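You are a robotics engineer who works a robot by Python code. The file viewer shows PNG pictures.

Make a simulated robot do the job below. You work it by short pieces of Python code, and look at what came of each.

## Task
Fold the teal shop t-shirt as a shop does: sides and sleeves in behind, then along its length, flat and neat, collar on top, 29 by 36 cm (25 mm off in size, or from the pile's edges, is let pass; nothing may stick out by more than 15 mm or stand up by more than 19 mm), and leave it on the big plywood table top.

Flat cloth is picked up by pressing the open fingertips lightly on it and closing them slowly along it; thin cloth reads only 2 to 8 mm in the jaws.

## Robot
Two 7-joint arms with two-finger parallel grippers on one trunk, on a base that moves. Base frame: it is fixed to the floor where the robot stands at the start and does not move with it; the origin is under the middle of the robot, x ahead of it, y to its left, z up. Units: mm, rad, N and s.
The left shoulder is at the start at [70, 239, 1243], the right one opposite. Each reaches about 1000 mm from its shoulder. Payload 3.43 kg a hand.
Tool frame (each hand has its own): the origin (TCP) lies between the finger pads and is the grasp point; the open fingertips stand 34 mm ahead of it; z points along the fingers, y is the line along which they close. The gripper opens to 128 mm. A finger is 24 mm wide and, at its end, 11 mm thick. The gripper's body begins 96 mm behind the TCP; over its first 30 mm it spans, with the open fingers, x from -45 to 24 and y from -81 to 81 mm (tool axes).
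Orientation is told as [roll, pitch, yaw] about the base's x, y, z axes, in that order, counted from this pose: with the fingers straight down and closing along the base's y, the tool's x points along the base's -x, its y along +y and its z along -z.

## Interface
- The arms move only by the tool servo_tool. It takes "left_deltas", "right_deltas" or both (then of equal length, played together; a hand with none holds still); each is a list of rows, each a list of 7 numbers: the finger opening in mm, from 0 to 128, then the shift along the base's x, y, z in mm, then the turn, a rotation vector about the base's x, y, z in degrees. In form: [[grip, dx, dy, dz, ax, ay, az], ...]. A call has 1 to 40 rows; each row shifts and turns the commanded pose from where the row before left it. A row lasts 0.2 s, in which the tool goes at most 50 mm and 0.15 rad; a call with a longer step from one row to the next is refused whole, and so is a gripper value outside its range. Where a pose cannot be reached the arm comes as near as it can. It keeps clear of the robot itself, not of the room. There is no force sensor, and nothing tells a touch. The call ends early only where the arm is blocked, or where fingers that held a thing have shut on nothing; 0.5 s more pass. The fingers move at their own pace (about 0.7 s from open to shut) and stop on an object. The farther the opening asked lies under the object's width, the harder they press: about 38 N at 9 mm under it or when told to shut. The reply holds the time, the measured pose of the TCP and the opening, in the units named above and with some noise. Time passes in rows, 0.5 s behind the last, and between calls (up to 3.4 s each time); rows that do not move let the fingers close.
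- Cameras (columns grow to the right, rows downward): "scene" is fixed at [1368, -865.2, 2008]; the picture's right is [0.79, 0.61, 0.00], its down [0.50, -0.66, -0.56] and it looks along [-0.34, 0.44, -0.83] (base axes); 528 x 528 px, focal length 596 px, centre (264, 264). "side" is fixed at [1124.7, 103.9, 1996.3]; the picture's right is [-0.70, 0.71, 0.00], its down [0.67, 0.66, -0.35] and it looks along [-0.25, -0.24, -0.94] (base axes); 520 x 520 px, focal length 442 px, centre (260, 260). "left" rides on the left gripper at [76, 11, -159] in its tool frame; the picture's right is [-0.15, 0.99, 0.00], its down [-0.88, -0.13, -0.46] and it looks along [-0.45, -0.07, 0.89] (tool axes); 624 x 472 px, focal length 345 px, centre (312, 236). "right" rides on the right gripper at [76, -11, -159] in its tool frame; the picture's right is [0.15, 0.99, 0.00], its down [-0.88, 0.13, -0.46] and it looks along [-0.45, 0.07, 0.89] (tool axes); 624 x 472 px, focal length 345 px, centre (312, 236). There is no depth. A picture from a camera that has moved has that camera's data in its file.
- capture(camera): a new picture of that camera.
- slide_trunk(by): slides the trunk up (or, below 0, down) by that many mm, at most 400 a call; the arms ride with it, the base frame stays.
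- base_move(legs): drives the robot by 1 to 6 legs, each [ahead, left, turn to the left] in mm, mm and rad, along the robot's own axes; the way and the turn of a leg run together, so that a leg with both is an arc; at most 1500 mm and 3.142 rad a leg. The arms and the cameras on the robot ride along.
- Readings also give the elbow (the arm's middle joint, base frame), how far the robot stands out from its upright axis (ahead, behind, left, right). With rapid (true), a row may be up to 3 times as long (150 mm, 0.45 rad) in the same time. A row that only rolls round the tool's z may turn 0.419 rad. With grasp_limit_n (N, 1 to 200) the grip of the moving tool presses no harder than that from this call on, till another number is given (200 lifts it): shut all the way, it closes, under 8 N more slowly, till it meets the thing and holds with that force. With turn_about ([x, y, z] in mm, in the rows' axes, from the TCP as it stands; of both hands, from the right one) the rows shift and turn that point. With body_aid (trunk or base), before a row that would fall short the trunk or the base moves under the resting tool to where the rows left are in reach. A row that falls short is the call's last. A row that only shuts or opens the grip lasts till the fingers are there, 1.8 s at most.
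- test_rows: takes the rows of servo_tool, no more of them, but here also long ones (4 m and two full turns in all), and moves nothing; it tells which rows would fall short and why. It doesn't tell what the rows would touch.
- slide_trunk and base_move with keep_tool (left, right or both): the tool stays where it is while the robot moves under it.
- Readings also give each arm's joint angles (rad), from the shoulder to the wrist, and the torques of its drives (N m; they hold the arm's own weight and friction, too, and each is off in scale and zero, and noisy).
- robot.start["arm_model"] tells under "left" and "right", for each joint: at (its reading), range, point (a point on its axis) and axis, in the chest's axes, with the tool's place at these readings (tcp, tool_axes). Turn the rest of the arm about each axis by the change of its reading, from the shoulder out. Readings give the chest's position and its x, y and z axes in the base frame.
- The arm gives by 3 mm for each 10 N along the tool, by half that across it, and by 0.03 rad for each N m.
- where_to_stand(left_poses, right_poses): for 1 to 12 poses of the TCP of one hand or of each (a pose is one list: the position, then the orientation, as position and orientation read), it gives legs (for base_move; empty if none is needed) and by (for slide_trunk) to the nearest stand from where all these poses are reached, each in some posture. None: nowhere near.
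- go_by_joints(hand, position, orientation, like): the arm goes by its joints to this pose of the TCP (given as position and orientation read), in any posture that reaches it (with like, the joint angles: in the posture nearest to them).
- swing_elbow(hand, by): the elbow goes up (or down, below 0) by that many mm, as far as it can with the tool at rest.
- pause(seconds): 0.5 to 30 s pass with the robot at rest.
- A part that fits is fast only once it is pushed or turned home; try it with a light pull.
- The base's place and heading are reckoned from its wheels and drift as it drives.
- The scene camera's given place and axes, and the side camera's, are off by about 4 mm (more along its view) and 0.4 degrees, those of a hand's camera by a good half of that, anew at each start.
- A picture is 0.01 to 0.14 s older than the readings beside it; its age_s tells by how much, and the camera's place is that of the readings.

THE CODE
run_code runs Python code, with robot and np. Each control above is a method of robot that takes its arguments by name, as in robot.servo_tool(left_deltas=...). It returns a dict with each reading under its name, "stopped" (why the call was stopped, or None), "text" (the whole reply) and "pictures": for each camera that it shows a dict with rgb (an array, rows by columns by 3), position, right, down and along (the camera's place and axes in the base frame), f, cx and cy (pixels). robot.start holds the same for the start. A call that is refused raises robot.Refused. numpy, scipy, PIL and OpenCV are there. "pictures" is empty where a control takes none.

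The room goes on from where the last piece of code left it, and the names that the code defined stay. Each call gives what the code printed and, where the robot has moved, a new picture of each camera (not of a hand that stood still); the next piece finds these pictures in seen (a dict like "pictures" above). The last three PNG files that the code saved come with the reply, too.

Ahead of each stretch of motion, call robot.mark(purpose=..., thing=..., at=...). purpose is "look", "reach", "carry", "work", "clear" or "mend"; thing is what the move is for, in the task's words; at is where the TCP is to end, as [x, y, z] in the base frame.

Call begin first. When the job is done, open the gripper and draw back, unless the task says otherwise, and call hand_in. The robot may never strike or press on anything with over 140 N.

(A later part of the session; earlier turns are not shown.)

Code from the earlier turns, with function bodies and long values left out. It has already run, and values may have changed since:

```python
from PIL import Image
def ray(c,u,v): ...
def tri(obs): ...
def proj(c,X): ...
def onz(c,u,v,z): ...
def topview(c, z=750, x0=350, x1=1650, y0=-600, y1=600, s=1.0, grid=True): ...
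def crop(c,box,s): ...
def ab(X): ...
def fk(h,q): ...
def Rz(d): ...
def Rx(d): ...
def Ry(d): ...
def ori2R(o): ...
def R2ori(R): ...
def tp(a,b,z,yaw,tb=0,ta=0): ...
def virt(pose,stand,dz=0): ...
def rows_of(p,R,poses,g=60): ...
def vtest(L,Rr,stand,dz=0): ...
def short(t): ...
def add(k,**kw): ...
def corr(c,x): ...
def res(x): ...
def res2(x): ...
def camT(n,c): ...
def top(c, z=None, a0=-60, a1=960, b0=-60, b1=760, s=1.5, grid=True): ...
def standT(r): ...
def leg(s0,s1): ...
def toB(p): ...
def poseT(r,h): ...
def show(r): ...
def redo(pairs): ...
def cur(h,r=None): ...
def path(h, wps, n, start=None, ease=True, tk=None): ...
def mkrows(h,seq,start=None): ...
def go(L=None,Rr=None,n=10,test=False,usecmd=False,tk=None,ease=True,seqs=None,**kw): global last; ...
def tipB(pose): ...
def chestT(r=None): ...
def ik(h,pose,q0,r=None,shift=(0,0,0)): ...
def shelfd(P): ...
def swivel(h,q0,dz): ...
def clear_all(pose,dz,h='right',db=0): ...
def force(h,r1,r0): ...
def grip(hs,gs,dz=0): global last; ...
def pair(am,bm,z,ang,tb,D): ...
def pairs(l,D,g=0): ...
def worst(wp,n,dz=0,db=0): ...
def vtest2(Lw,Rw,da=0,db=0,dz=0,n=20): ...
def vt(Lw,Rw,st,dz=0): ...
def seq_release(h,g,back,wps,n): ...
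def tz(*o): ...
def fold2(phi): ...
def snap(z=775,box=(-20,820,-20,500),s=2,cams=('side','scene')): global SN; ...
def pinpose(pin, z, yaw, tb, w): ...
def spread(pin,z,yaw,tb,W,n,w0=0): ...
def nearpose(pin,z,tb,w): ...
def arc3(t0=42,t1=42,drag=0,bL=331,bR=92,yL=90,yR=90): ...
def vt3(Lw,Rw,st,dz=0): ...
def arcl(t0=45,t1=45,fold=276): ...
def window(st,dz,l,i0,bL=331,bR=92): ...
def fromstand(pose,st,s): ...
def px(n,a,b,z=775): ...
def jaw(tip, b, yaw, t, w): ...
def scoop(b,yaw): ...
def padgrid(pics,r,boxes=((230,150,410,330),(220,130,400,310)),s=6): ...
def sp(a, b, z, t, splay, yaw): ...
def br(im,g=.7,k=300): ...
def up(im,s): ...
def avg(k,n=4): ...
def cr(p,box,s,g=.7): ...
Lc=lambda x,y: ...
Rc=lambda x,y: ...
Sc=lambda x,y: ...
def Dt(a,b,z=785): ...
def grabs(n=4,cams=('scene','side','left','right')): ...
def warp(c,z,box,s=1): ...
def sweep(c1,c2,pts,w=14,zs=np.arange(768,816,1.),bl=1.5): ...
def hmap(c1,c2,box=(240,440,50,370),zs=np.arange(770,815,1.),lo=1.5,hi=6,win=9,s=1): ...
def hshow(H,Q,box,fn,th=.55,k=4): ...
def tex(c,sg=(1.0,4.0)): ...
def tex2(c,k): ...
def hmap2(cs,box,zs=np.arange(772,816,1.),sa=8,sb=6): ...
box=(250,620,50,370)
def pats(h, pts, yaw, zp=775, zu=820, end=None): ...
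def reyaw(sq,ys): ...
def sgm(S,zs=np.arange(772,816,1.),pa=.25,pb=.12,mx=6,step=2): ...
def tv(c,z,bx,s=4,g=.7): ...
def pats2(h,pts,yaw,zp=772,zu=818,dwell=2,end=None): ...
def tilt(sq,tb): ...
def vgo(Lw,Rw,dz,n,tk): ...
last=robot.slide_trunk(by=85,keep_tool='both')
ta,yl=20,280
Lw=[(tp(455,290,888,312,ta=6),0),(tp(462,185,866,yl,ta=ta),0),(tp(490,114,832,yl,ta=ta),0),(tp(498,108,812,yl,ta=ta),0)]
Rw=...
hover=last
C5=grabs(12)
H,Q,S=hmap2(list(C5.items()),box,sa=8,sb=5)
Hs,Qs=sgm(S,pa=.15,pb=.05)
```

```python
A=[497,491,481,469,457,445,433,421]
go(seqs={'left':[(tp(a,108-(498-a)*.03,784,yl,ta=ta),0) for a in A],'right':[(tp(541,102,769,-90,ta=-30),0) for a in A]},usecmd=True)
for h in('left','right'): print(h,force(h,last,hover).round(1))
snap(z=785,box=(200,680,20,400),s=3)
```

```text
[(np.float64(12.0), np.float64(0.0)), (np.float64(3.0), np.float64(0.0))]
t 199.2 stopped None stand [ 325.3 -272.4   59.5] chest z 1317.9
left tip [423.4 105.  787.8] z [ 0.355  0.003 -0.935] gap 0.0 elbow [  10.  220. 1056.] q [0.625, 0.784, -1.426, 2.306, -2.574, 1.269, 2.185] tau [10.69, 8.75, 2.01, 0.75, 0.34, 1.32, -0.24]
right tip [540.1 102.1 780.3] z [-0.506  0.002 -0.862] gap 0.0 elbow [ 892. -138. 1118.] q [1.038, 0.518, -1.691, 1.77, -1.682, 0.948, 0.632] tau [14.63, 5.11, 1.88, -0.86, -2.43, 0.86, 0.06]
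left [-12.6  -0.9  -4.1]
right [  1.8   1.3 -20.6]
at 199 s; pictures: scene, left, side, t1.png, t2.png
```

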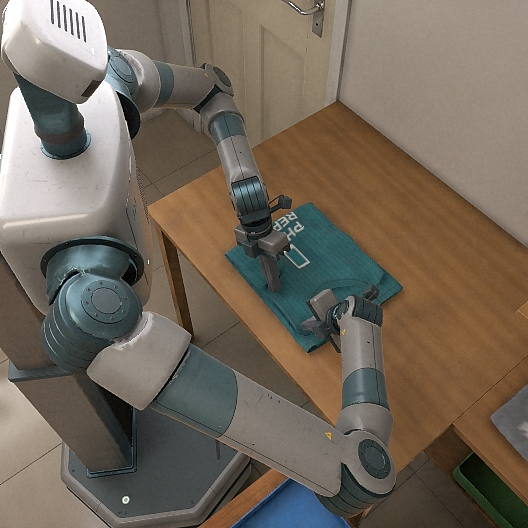

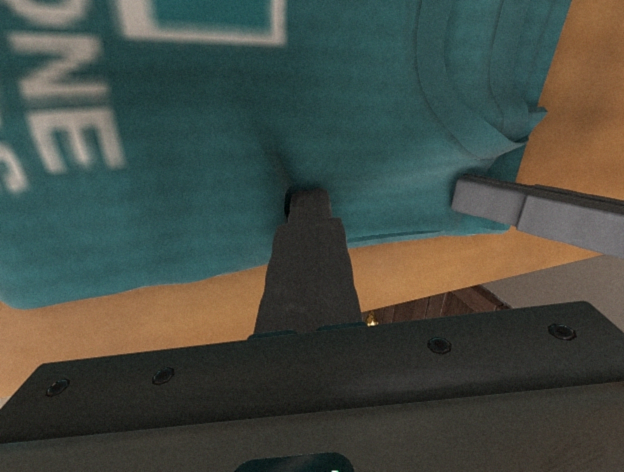

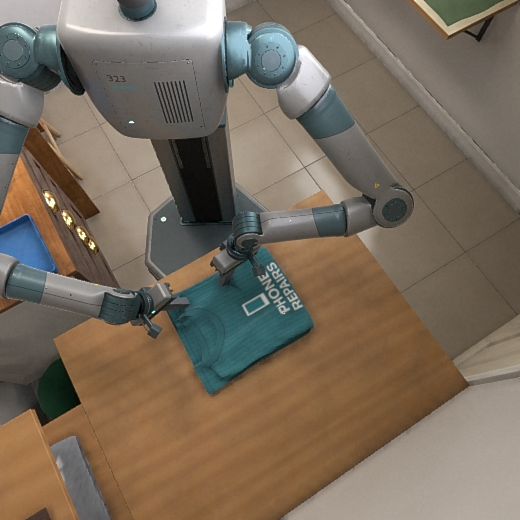

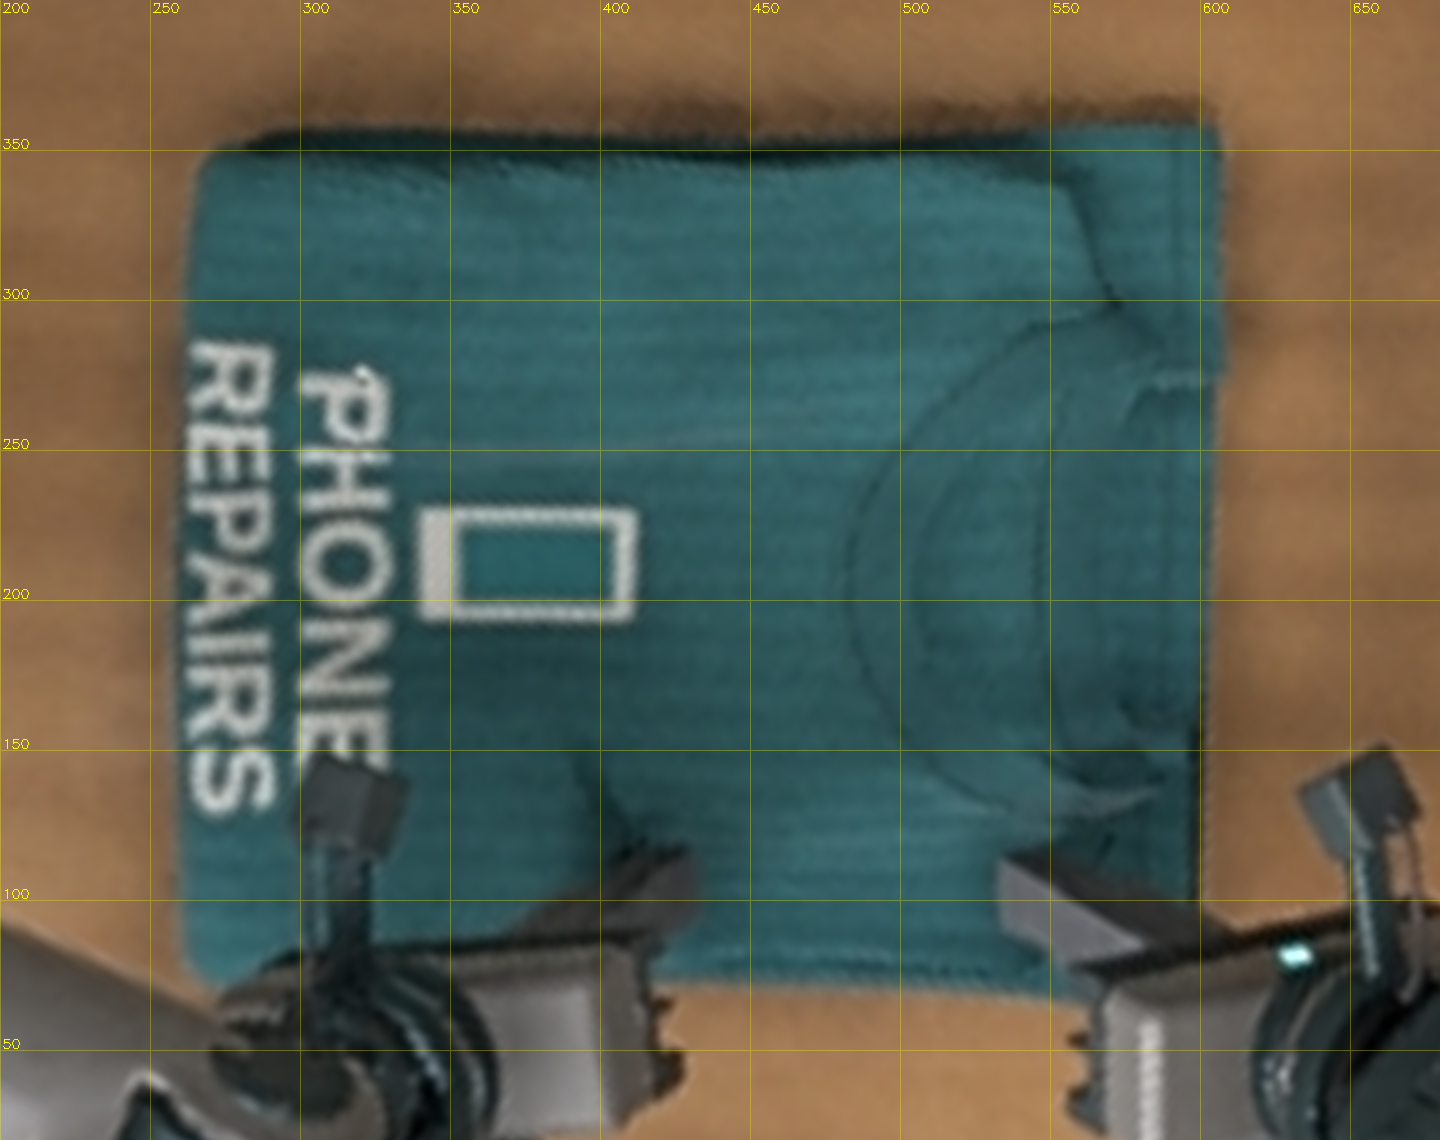

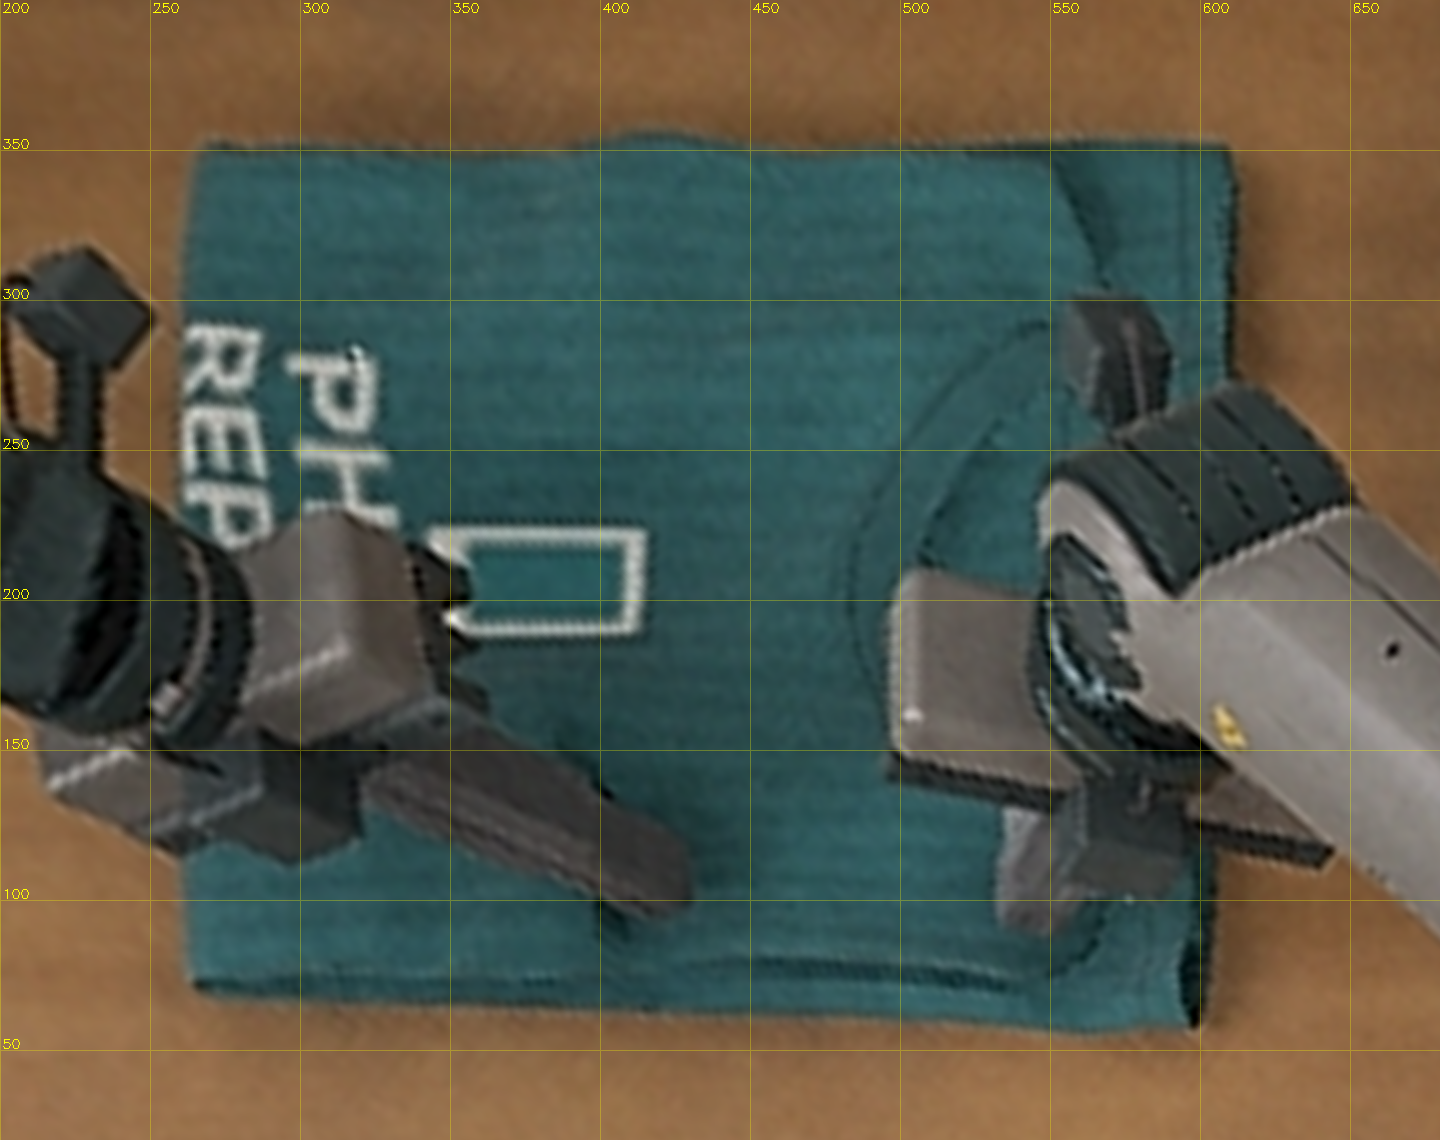

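```python
C6=grabs(8)
Image.fromarray(cr(C6['left'],(0,0,624,330),3,g=.6)).save('a.png')
Image.fromarray(cr(C6['right'],(0,0,520,330),3.4,g=.6)).save('b.png')
```

```text
at 199 s; pictures: a.png, b.png
```

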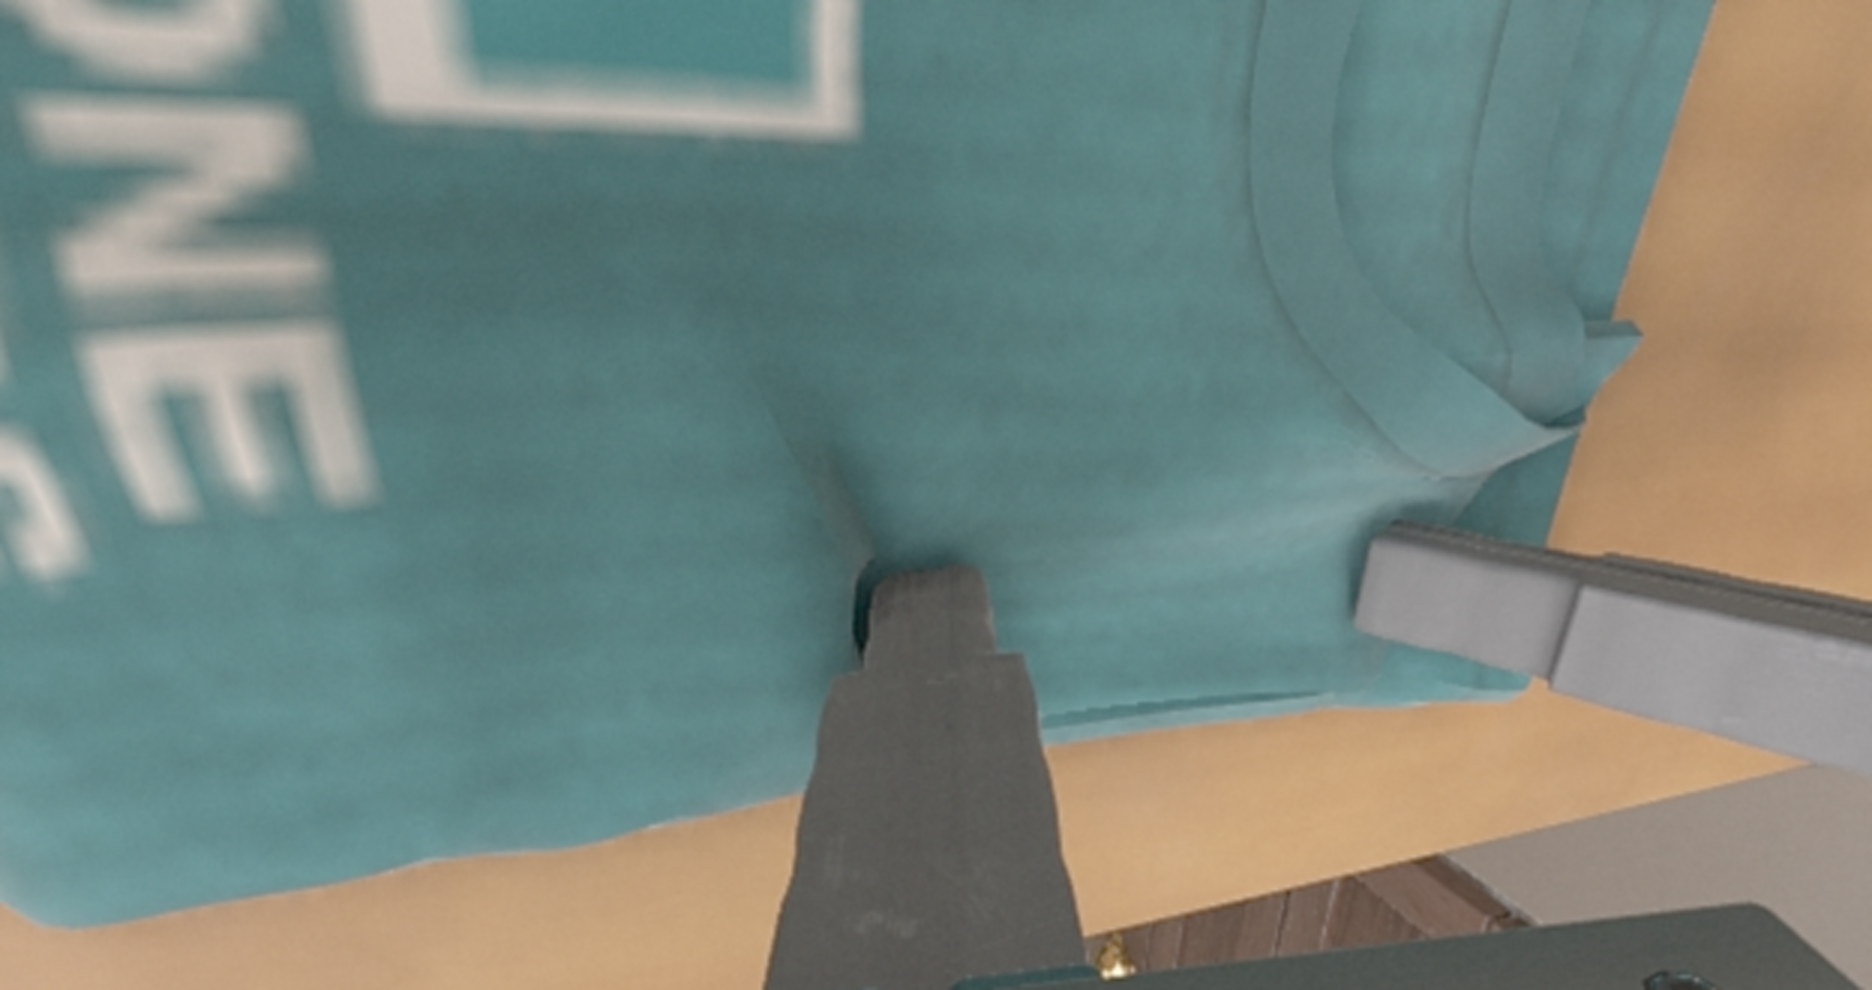

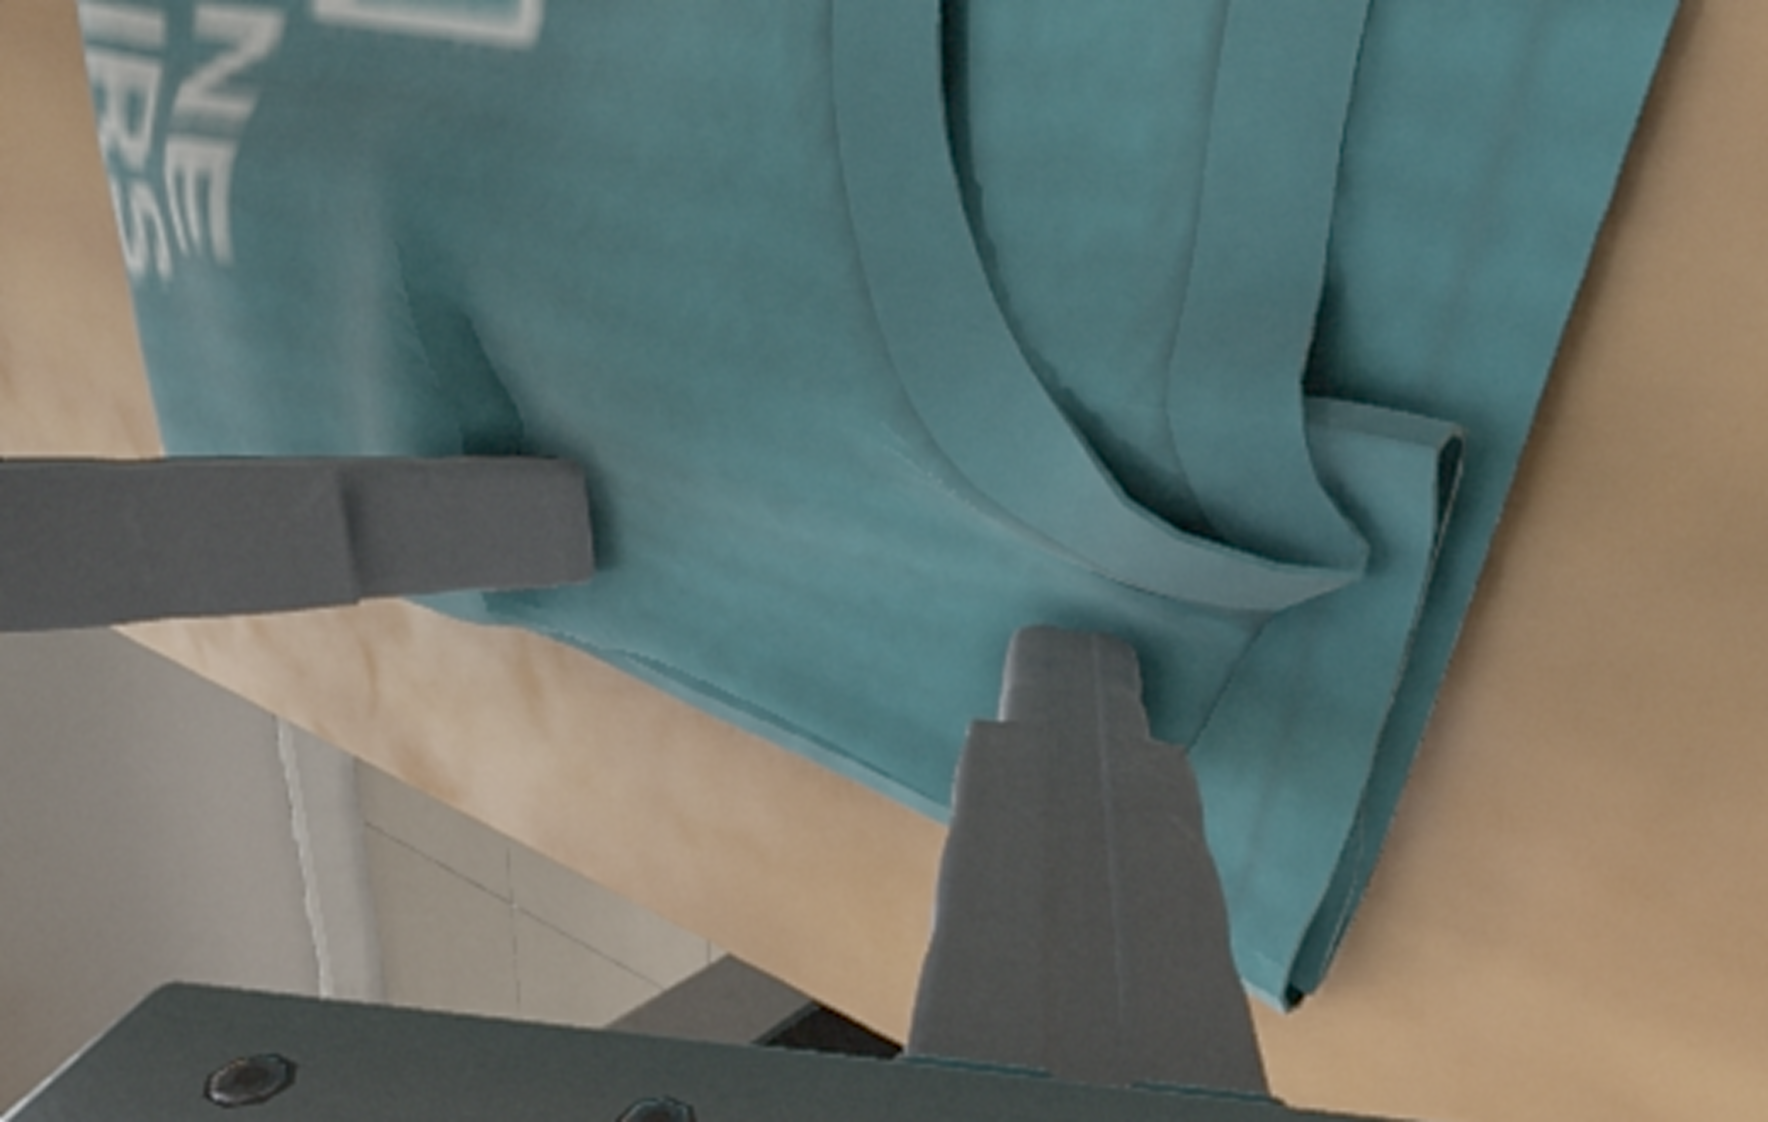

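```python
A=[417,408,396,384,372,360,348,336,325,316]
sq={'left':[(tp(a,105.5,785.5,yl,ta=ta),0) for a in A]}
go(seqs=sq,usecmd=True,test=True)
go(seqs=sq,usecmd=True)
for h in('left','right'): print(h,force(h,last,hover).round(1))
C6=grabs(8)
Image.fromarray(cr(C6['left'],(0,0,624,330),3,g=.6)).save('a.png')
Image.fromarray(cr(C6['right'],(0,0,520,330),3.4,g=.6)).save('b.png')
Image.fromarray(tv(C6['side'],785,(200,680,20,400),3)).save('c.png')
```

```text
test [(np.float64(12.0), np.float64(0.0))] every row is in reach
[(np.float64(12.0), np.float64(0.0))]
t 202.4 stopped None stand [ 325.2 -272.4   59.5] chest z 1316.8
left tip [316.1 106.  785.7] z [ 0.345  0.002 -0.939] gap 0.0 elbow [ -93.  201. 1115.] q [0.538, 1.059, -1.459, 2.41, -2.637, 1.096, 2.145] tau [9.52, 9.43, 3.65, 2.88, -0.3, -0.16, -0.32]
right tip [540.2 102.1 780.3] z [-0.505 -0.    -0.863] gap 0.0 elbow [ 893. -137. 1117.] q [1.04, 0.518, -1.691, 1.773, -1.682, 0.951, 0.635] tau [13.66, 4.4, 2.54, -0.6, -2.25, 0.43, 0.01]
left [-15.5  -3.4   4.5]
right [  0.1   2.  -21.4]
at 202 s; pictures: scene, left, side, a.png, b.png, c.png
```

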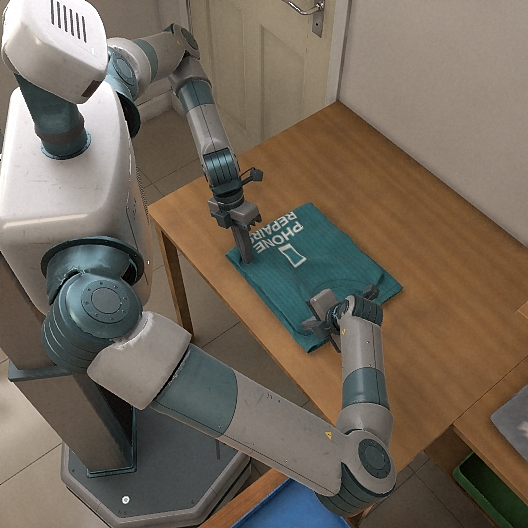

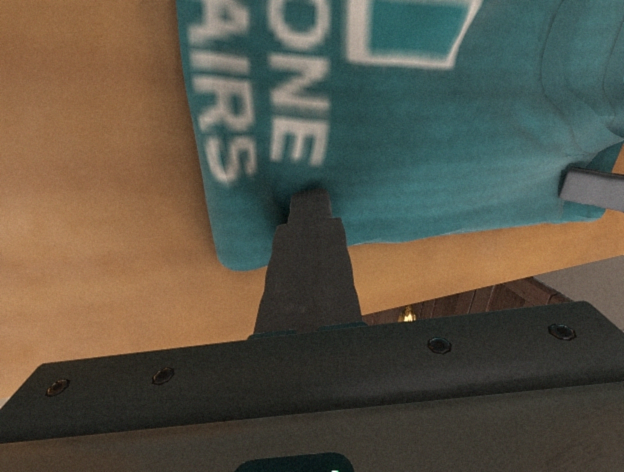

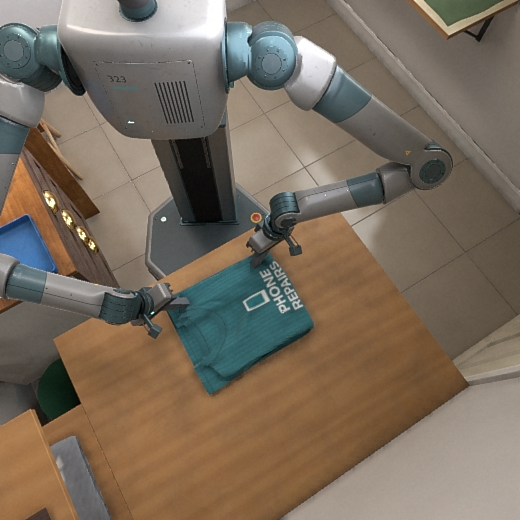

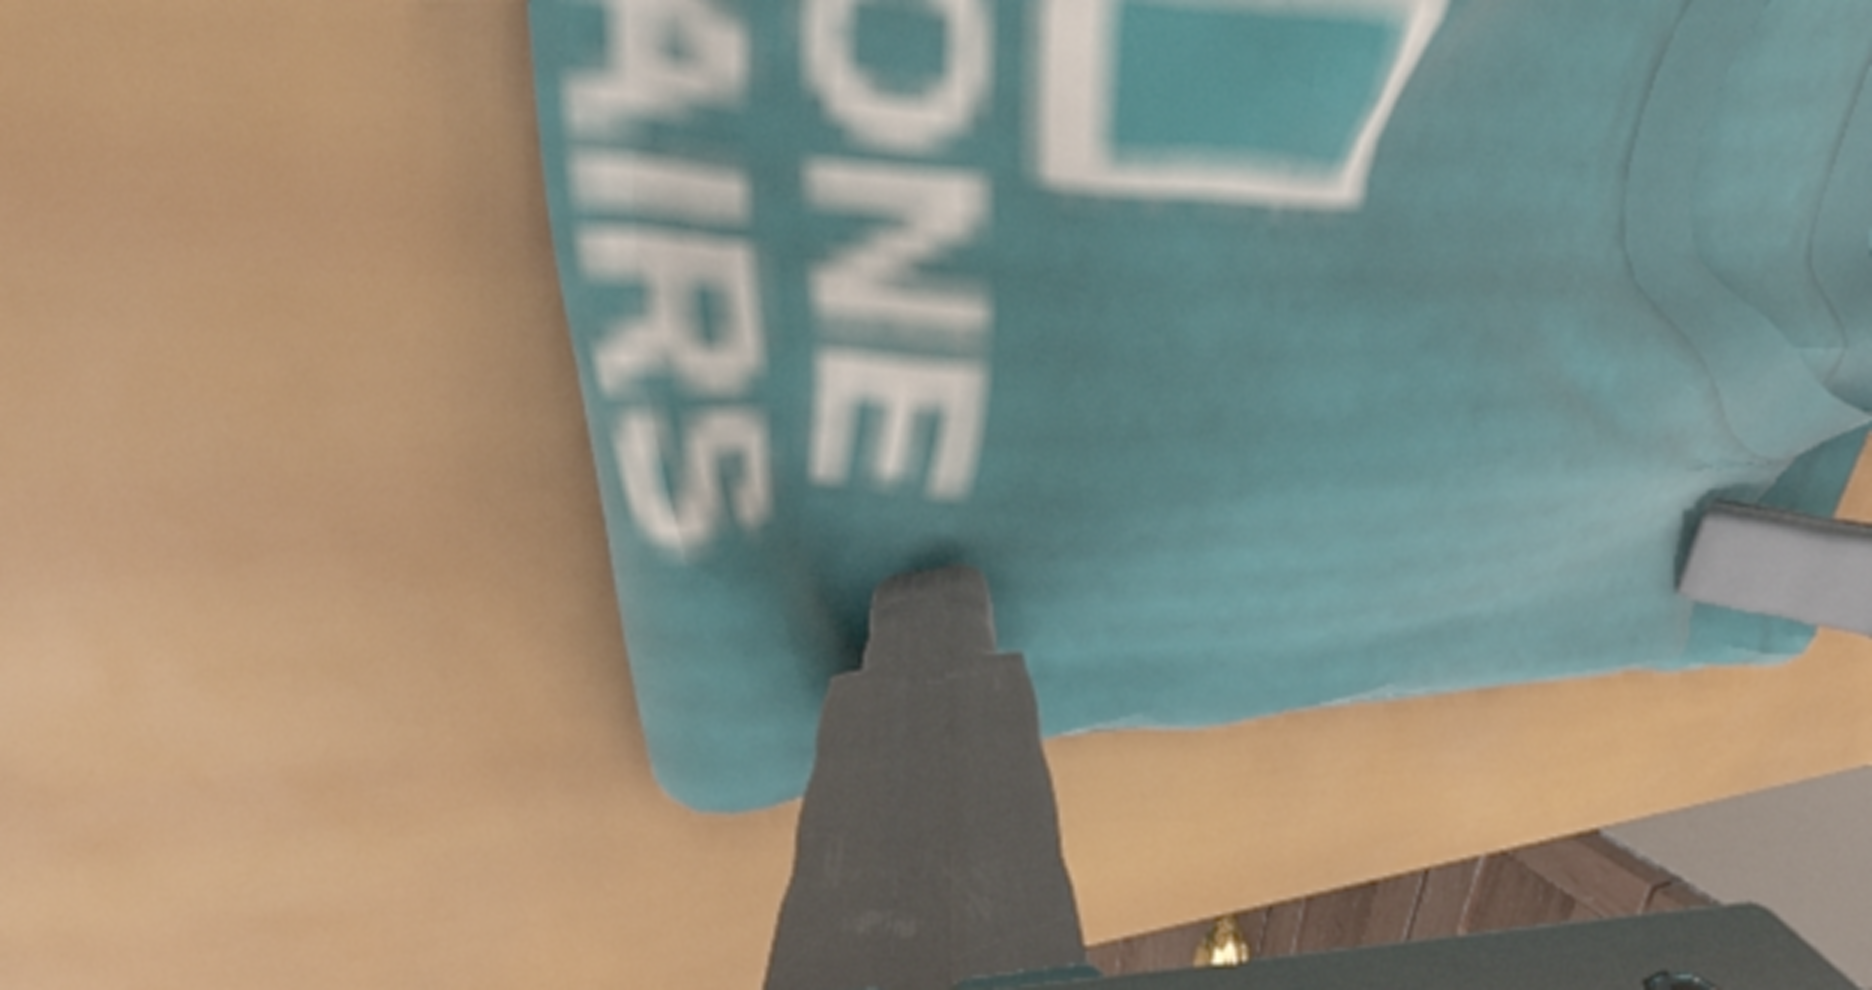

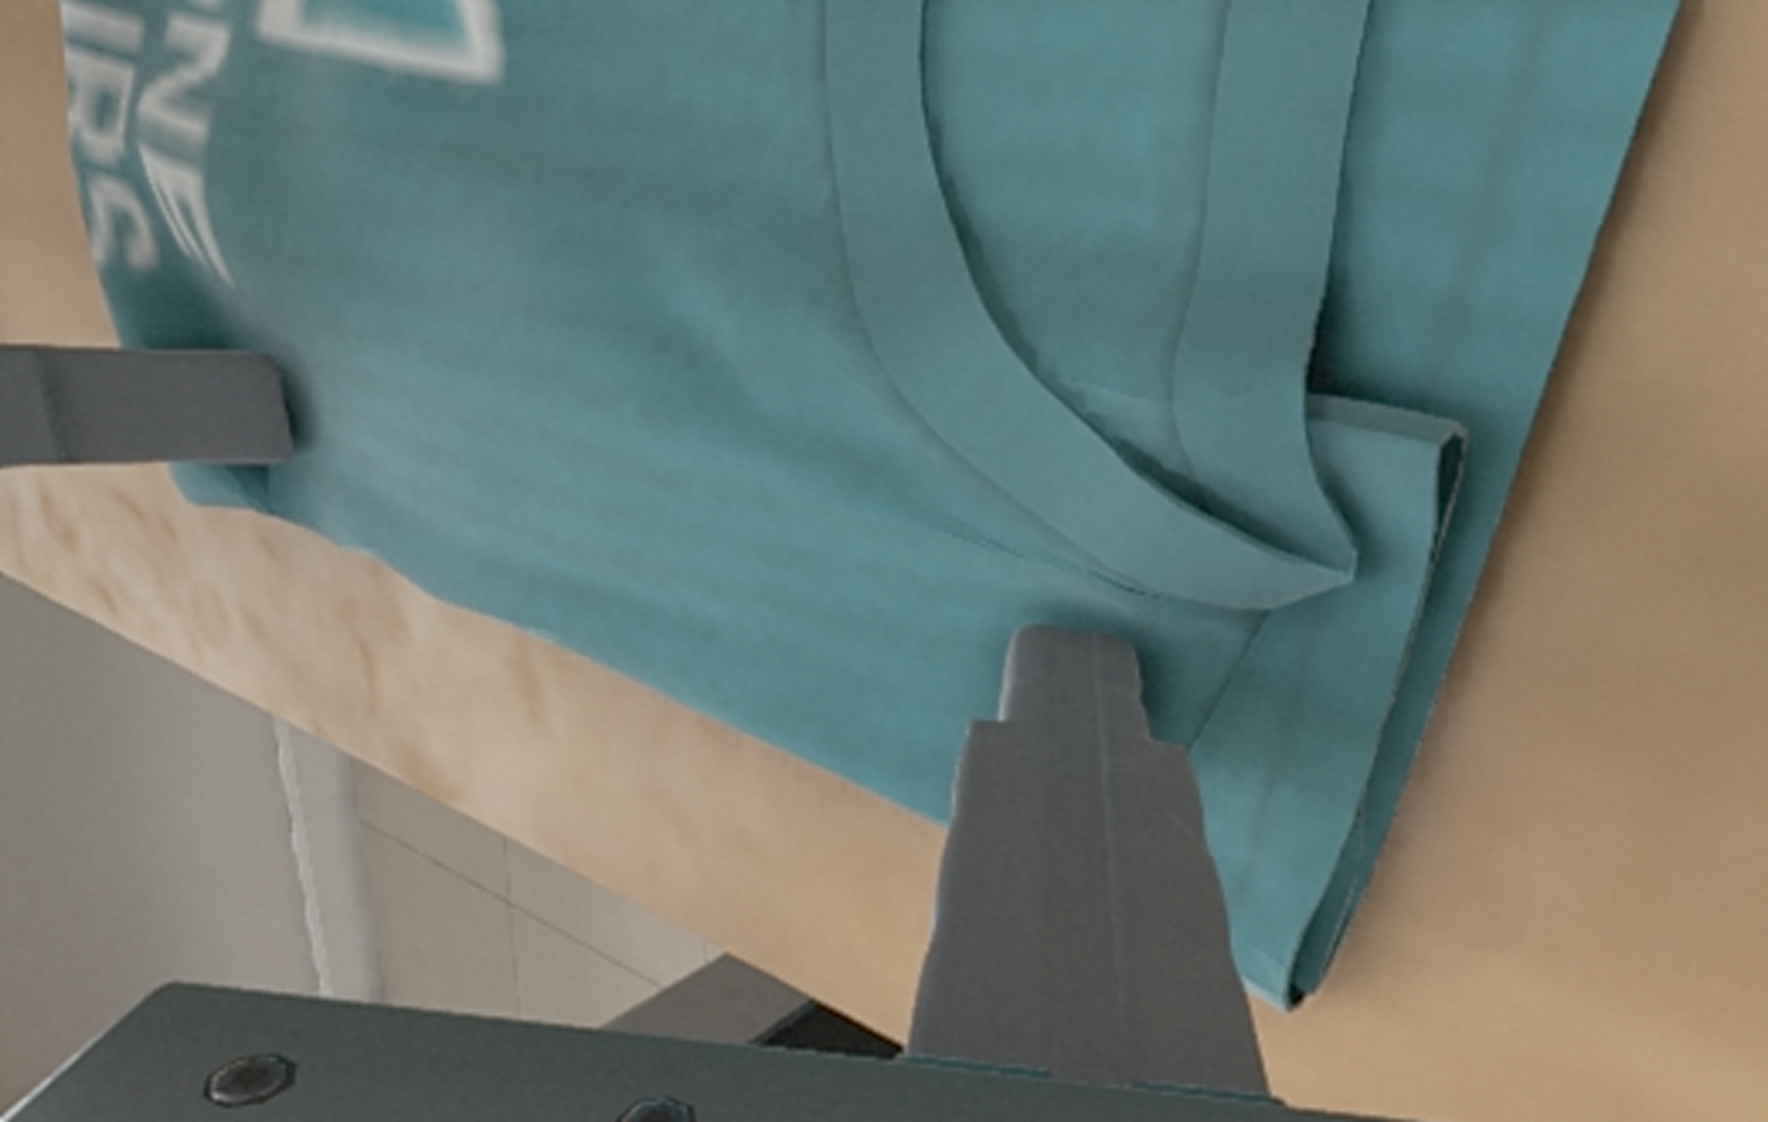

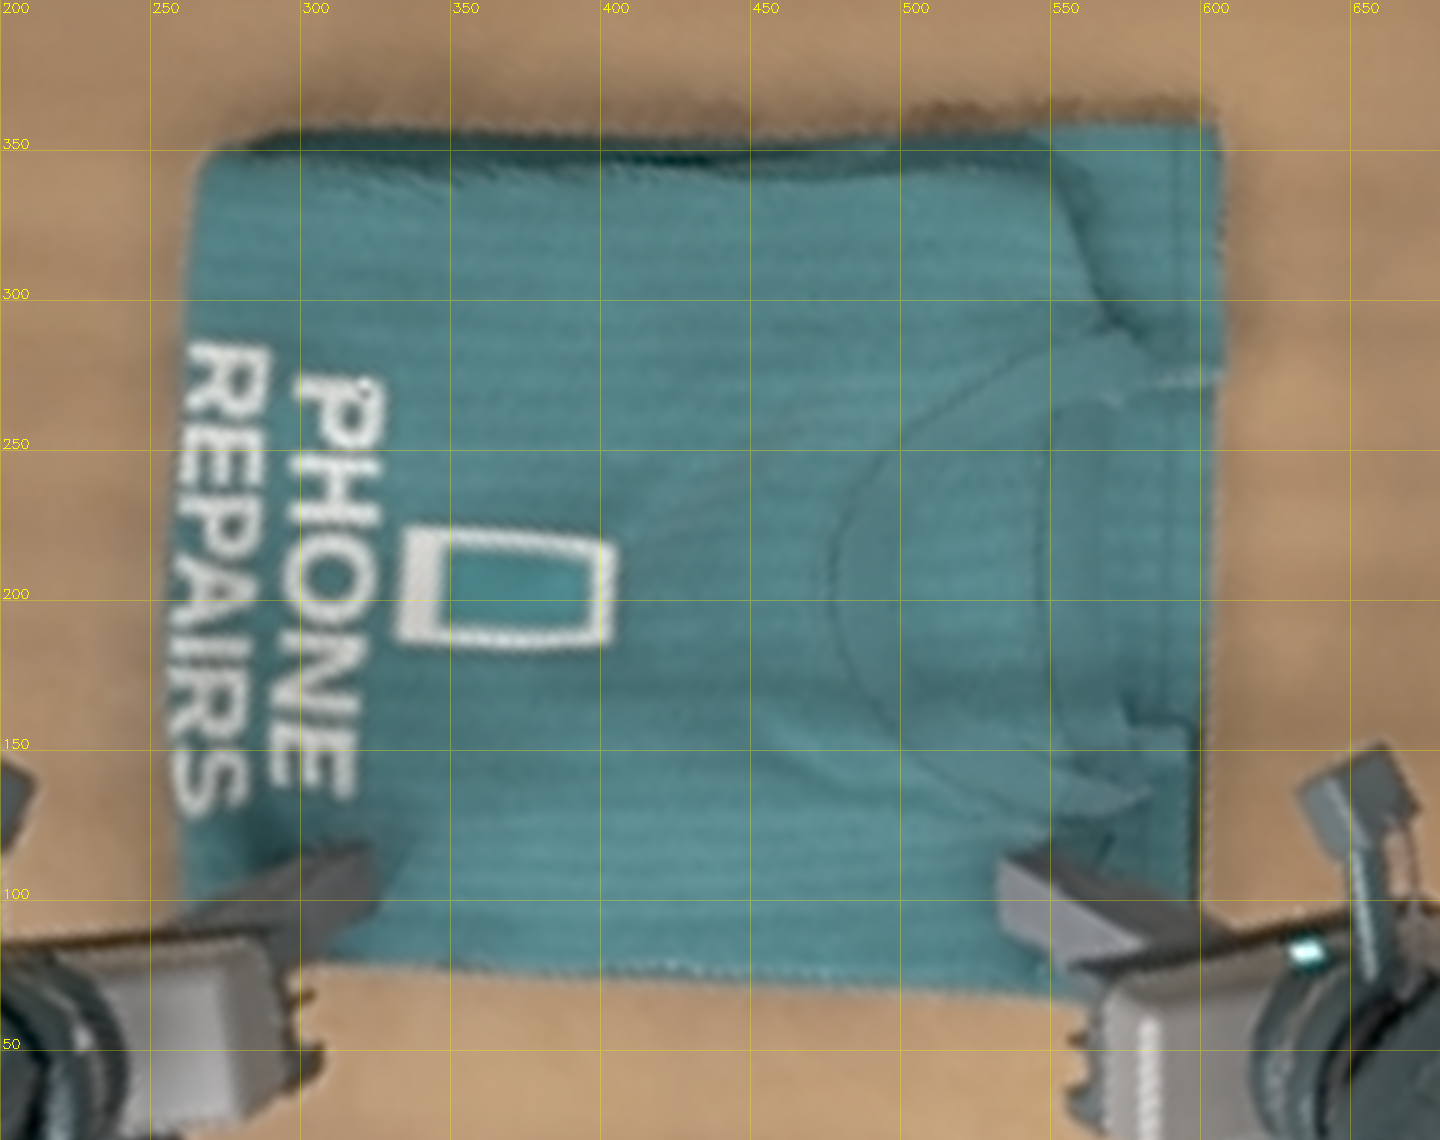

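```python
Lw=[(tp(318,106,812,yl,ta=ta),0),(tp(345,170,870,yl,ta=10),0),(tp(370,270,890,yl,ta=0),0)]
Rw=[(tp(541,102,772,-90,ta=-30),0),(tp(543,102,815,-90,ta=-30),0),(tp(560,150,880,-90,ta=-25),0)]
robot.mark(purpose='clear',thing='teal t-shirt',at=toB([370,270,924]))
go(Lw,Rw,n=12,tk=[0,1,2.3,3.6],usecmd=True)
hover=last
C7=grabs(12)
H,Q,S=hmap2(list(C7.items()),box,sa=8,sb=5)
Hs,Qs=sgm(S,pa=.15,pb=.05);hshow(Hs,Qs,box,'a.png',th=.1)
Image.fromarray(np.hstack([tv(C7[k],785,(230,640,30,390),2.5) for k in('side','scene')])).save('c.png')
```

```text
[(np.float64(33.6), np.float64(3.1)), (np.float64(24.3), np.float64(1.5))]
t 206.0 stopped None stand [ 325.2 -272.4   59.5] chest z 1317.6
left tip [369.9 270.7 889.6] z [ 0.002 -0.002 -1.   ] gap 0.0 elbow [  31.  295. 1169.] q [1.044, 0.845, -1.349, 2.101, -1.962, 1.583, 1.918] tau [19.71, 3.59, 7.7, 0.1, -0.13, 0.08, -0.24]
right tip [559.9 149.9 881.1] z [-0.421  0.002 -0.907] gap 0.0 elbow [ 900.  -97. 1186.] q [1.237, 0.485, -1.644, 1.829, -1.607, 1.114, 0.759] tau [23.25, 2.3, 9.54, 2.97, -0.11, -0.19, 0.03]
at 206 s; pictures: scene, right, left, side, a.png
```

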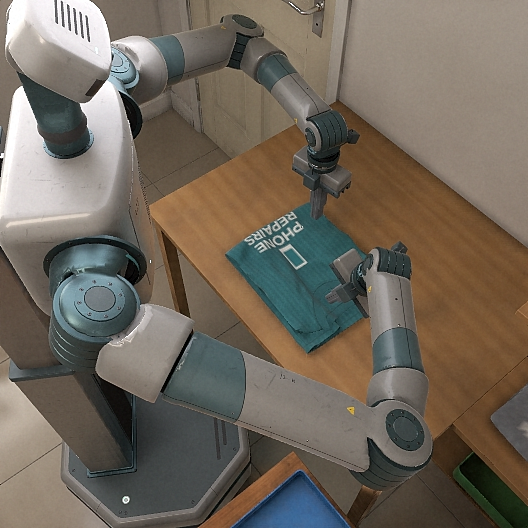

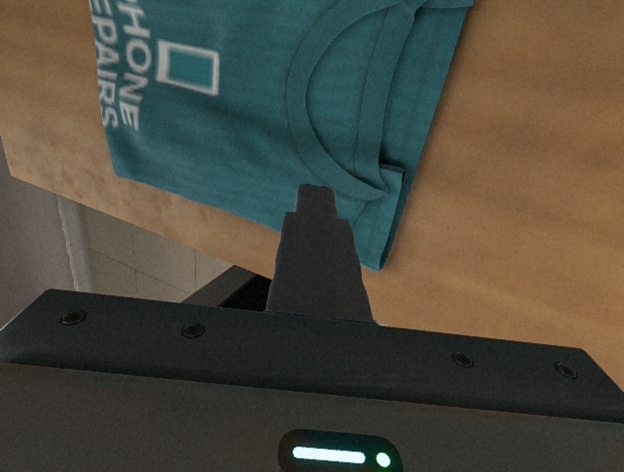

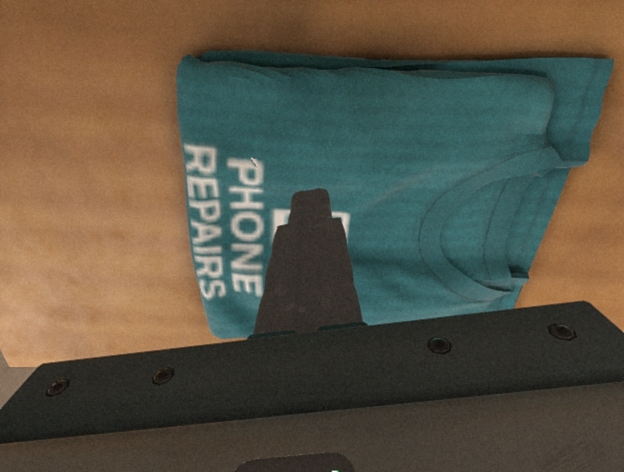

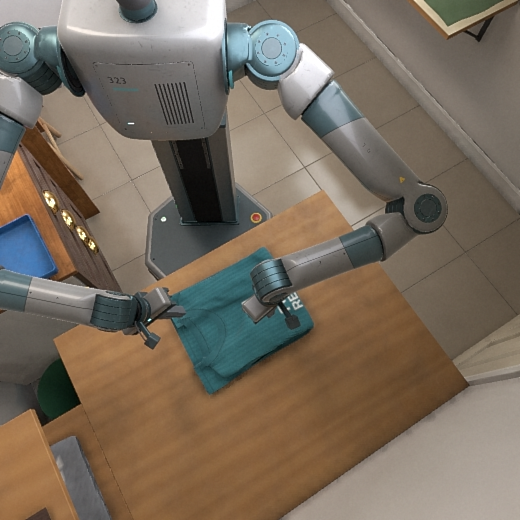

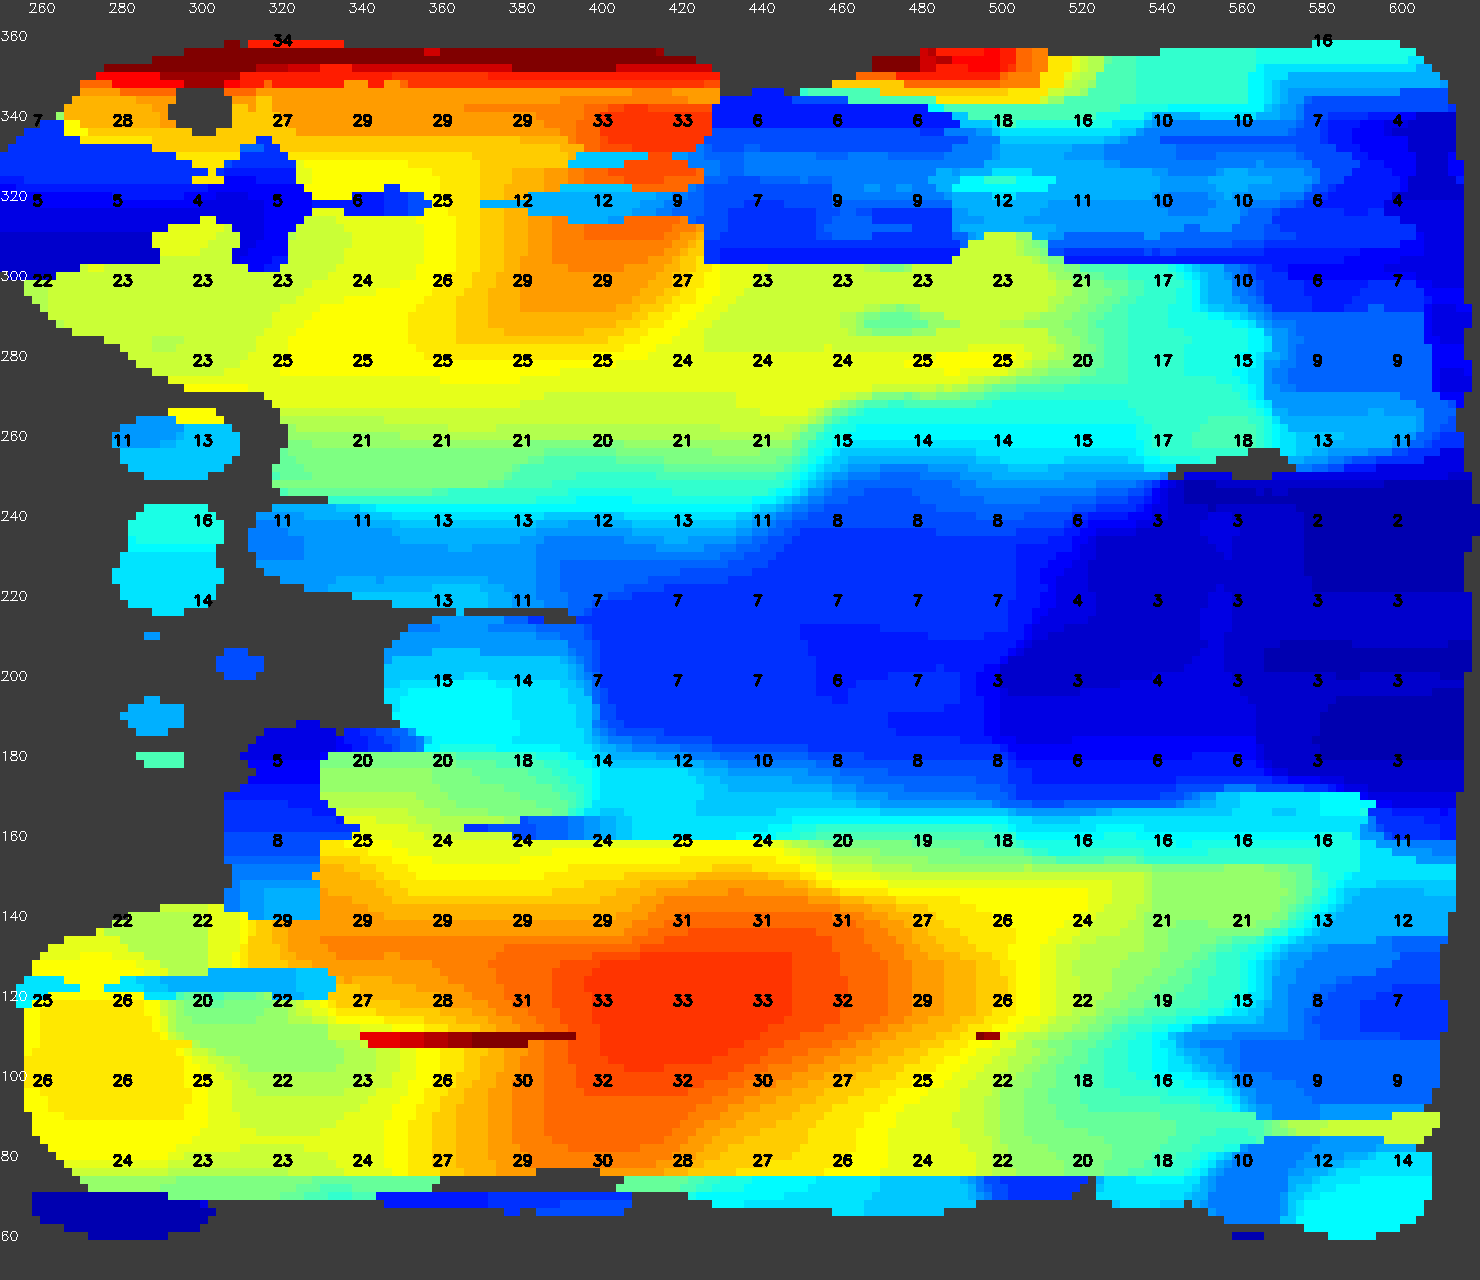

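```python
Image.fromarray(tv(C7['side'],785,(230,640,30,390),4)).save('a.png')
Image.fromarray(tv(C7['scene'],785,(230,640,30,390),4)).save('b.png')
Image.fromarray(tv(C7['left'],785,(230,640,30,390),4)).save('c.png')
```

```text
at 206 s; pictures: a.png, b.png, c.png
```

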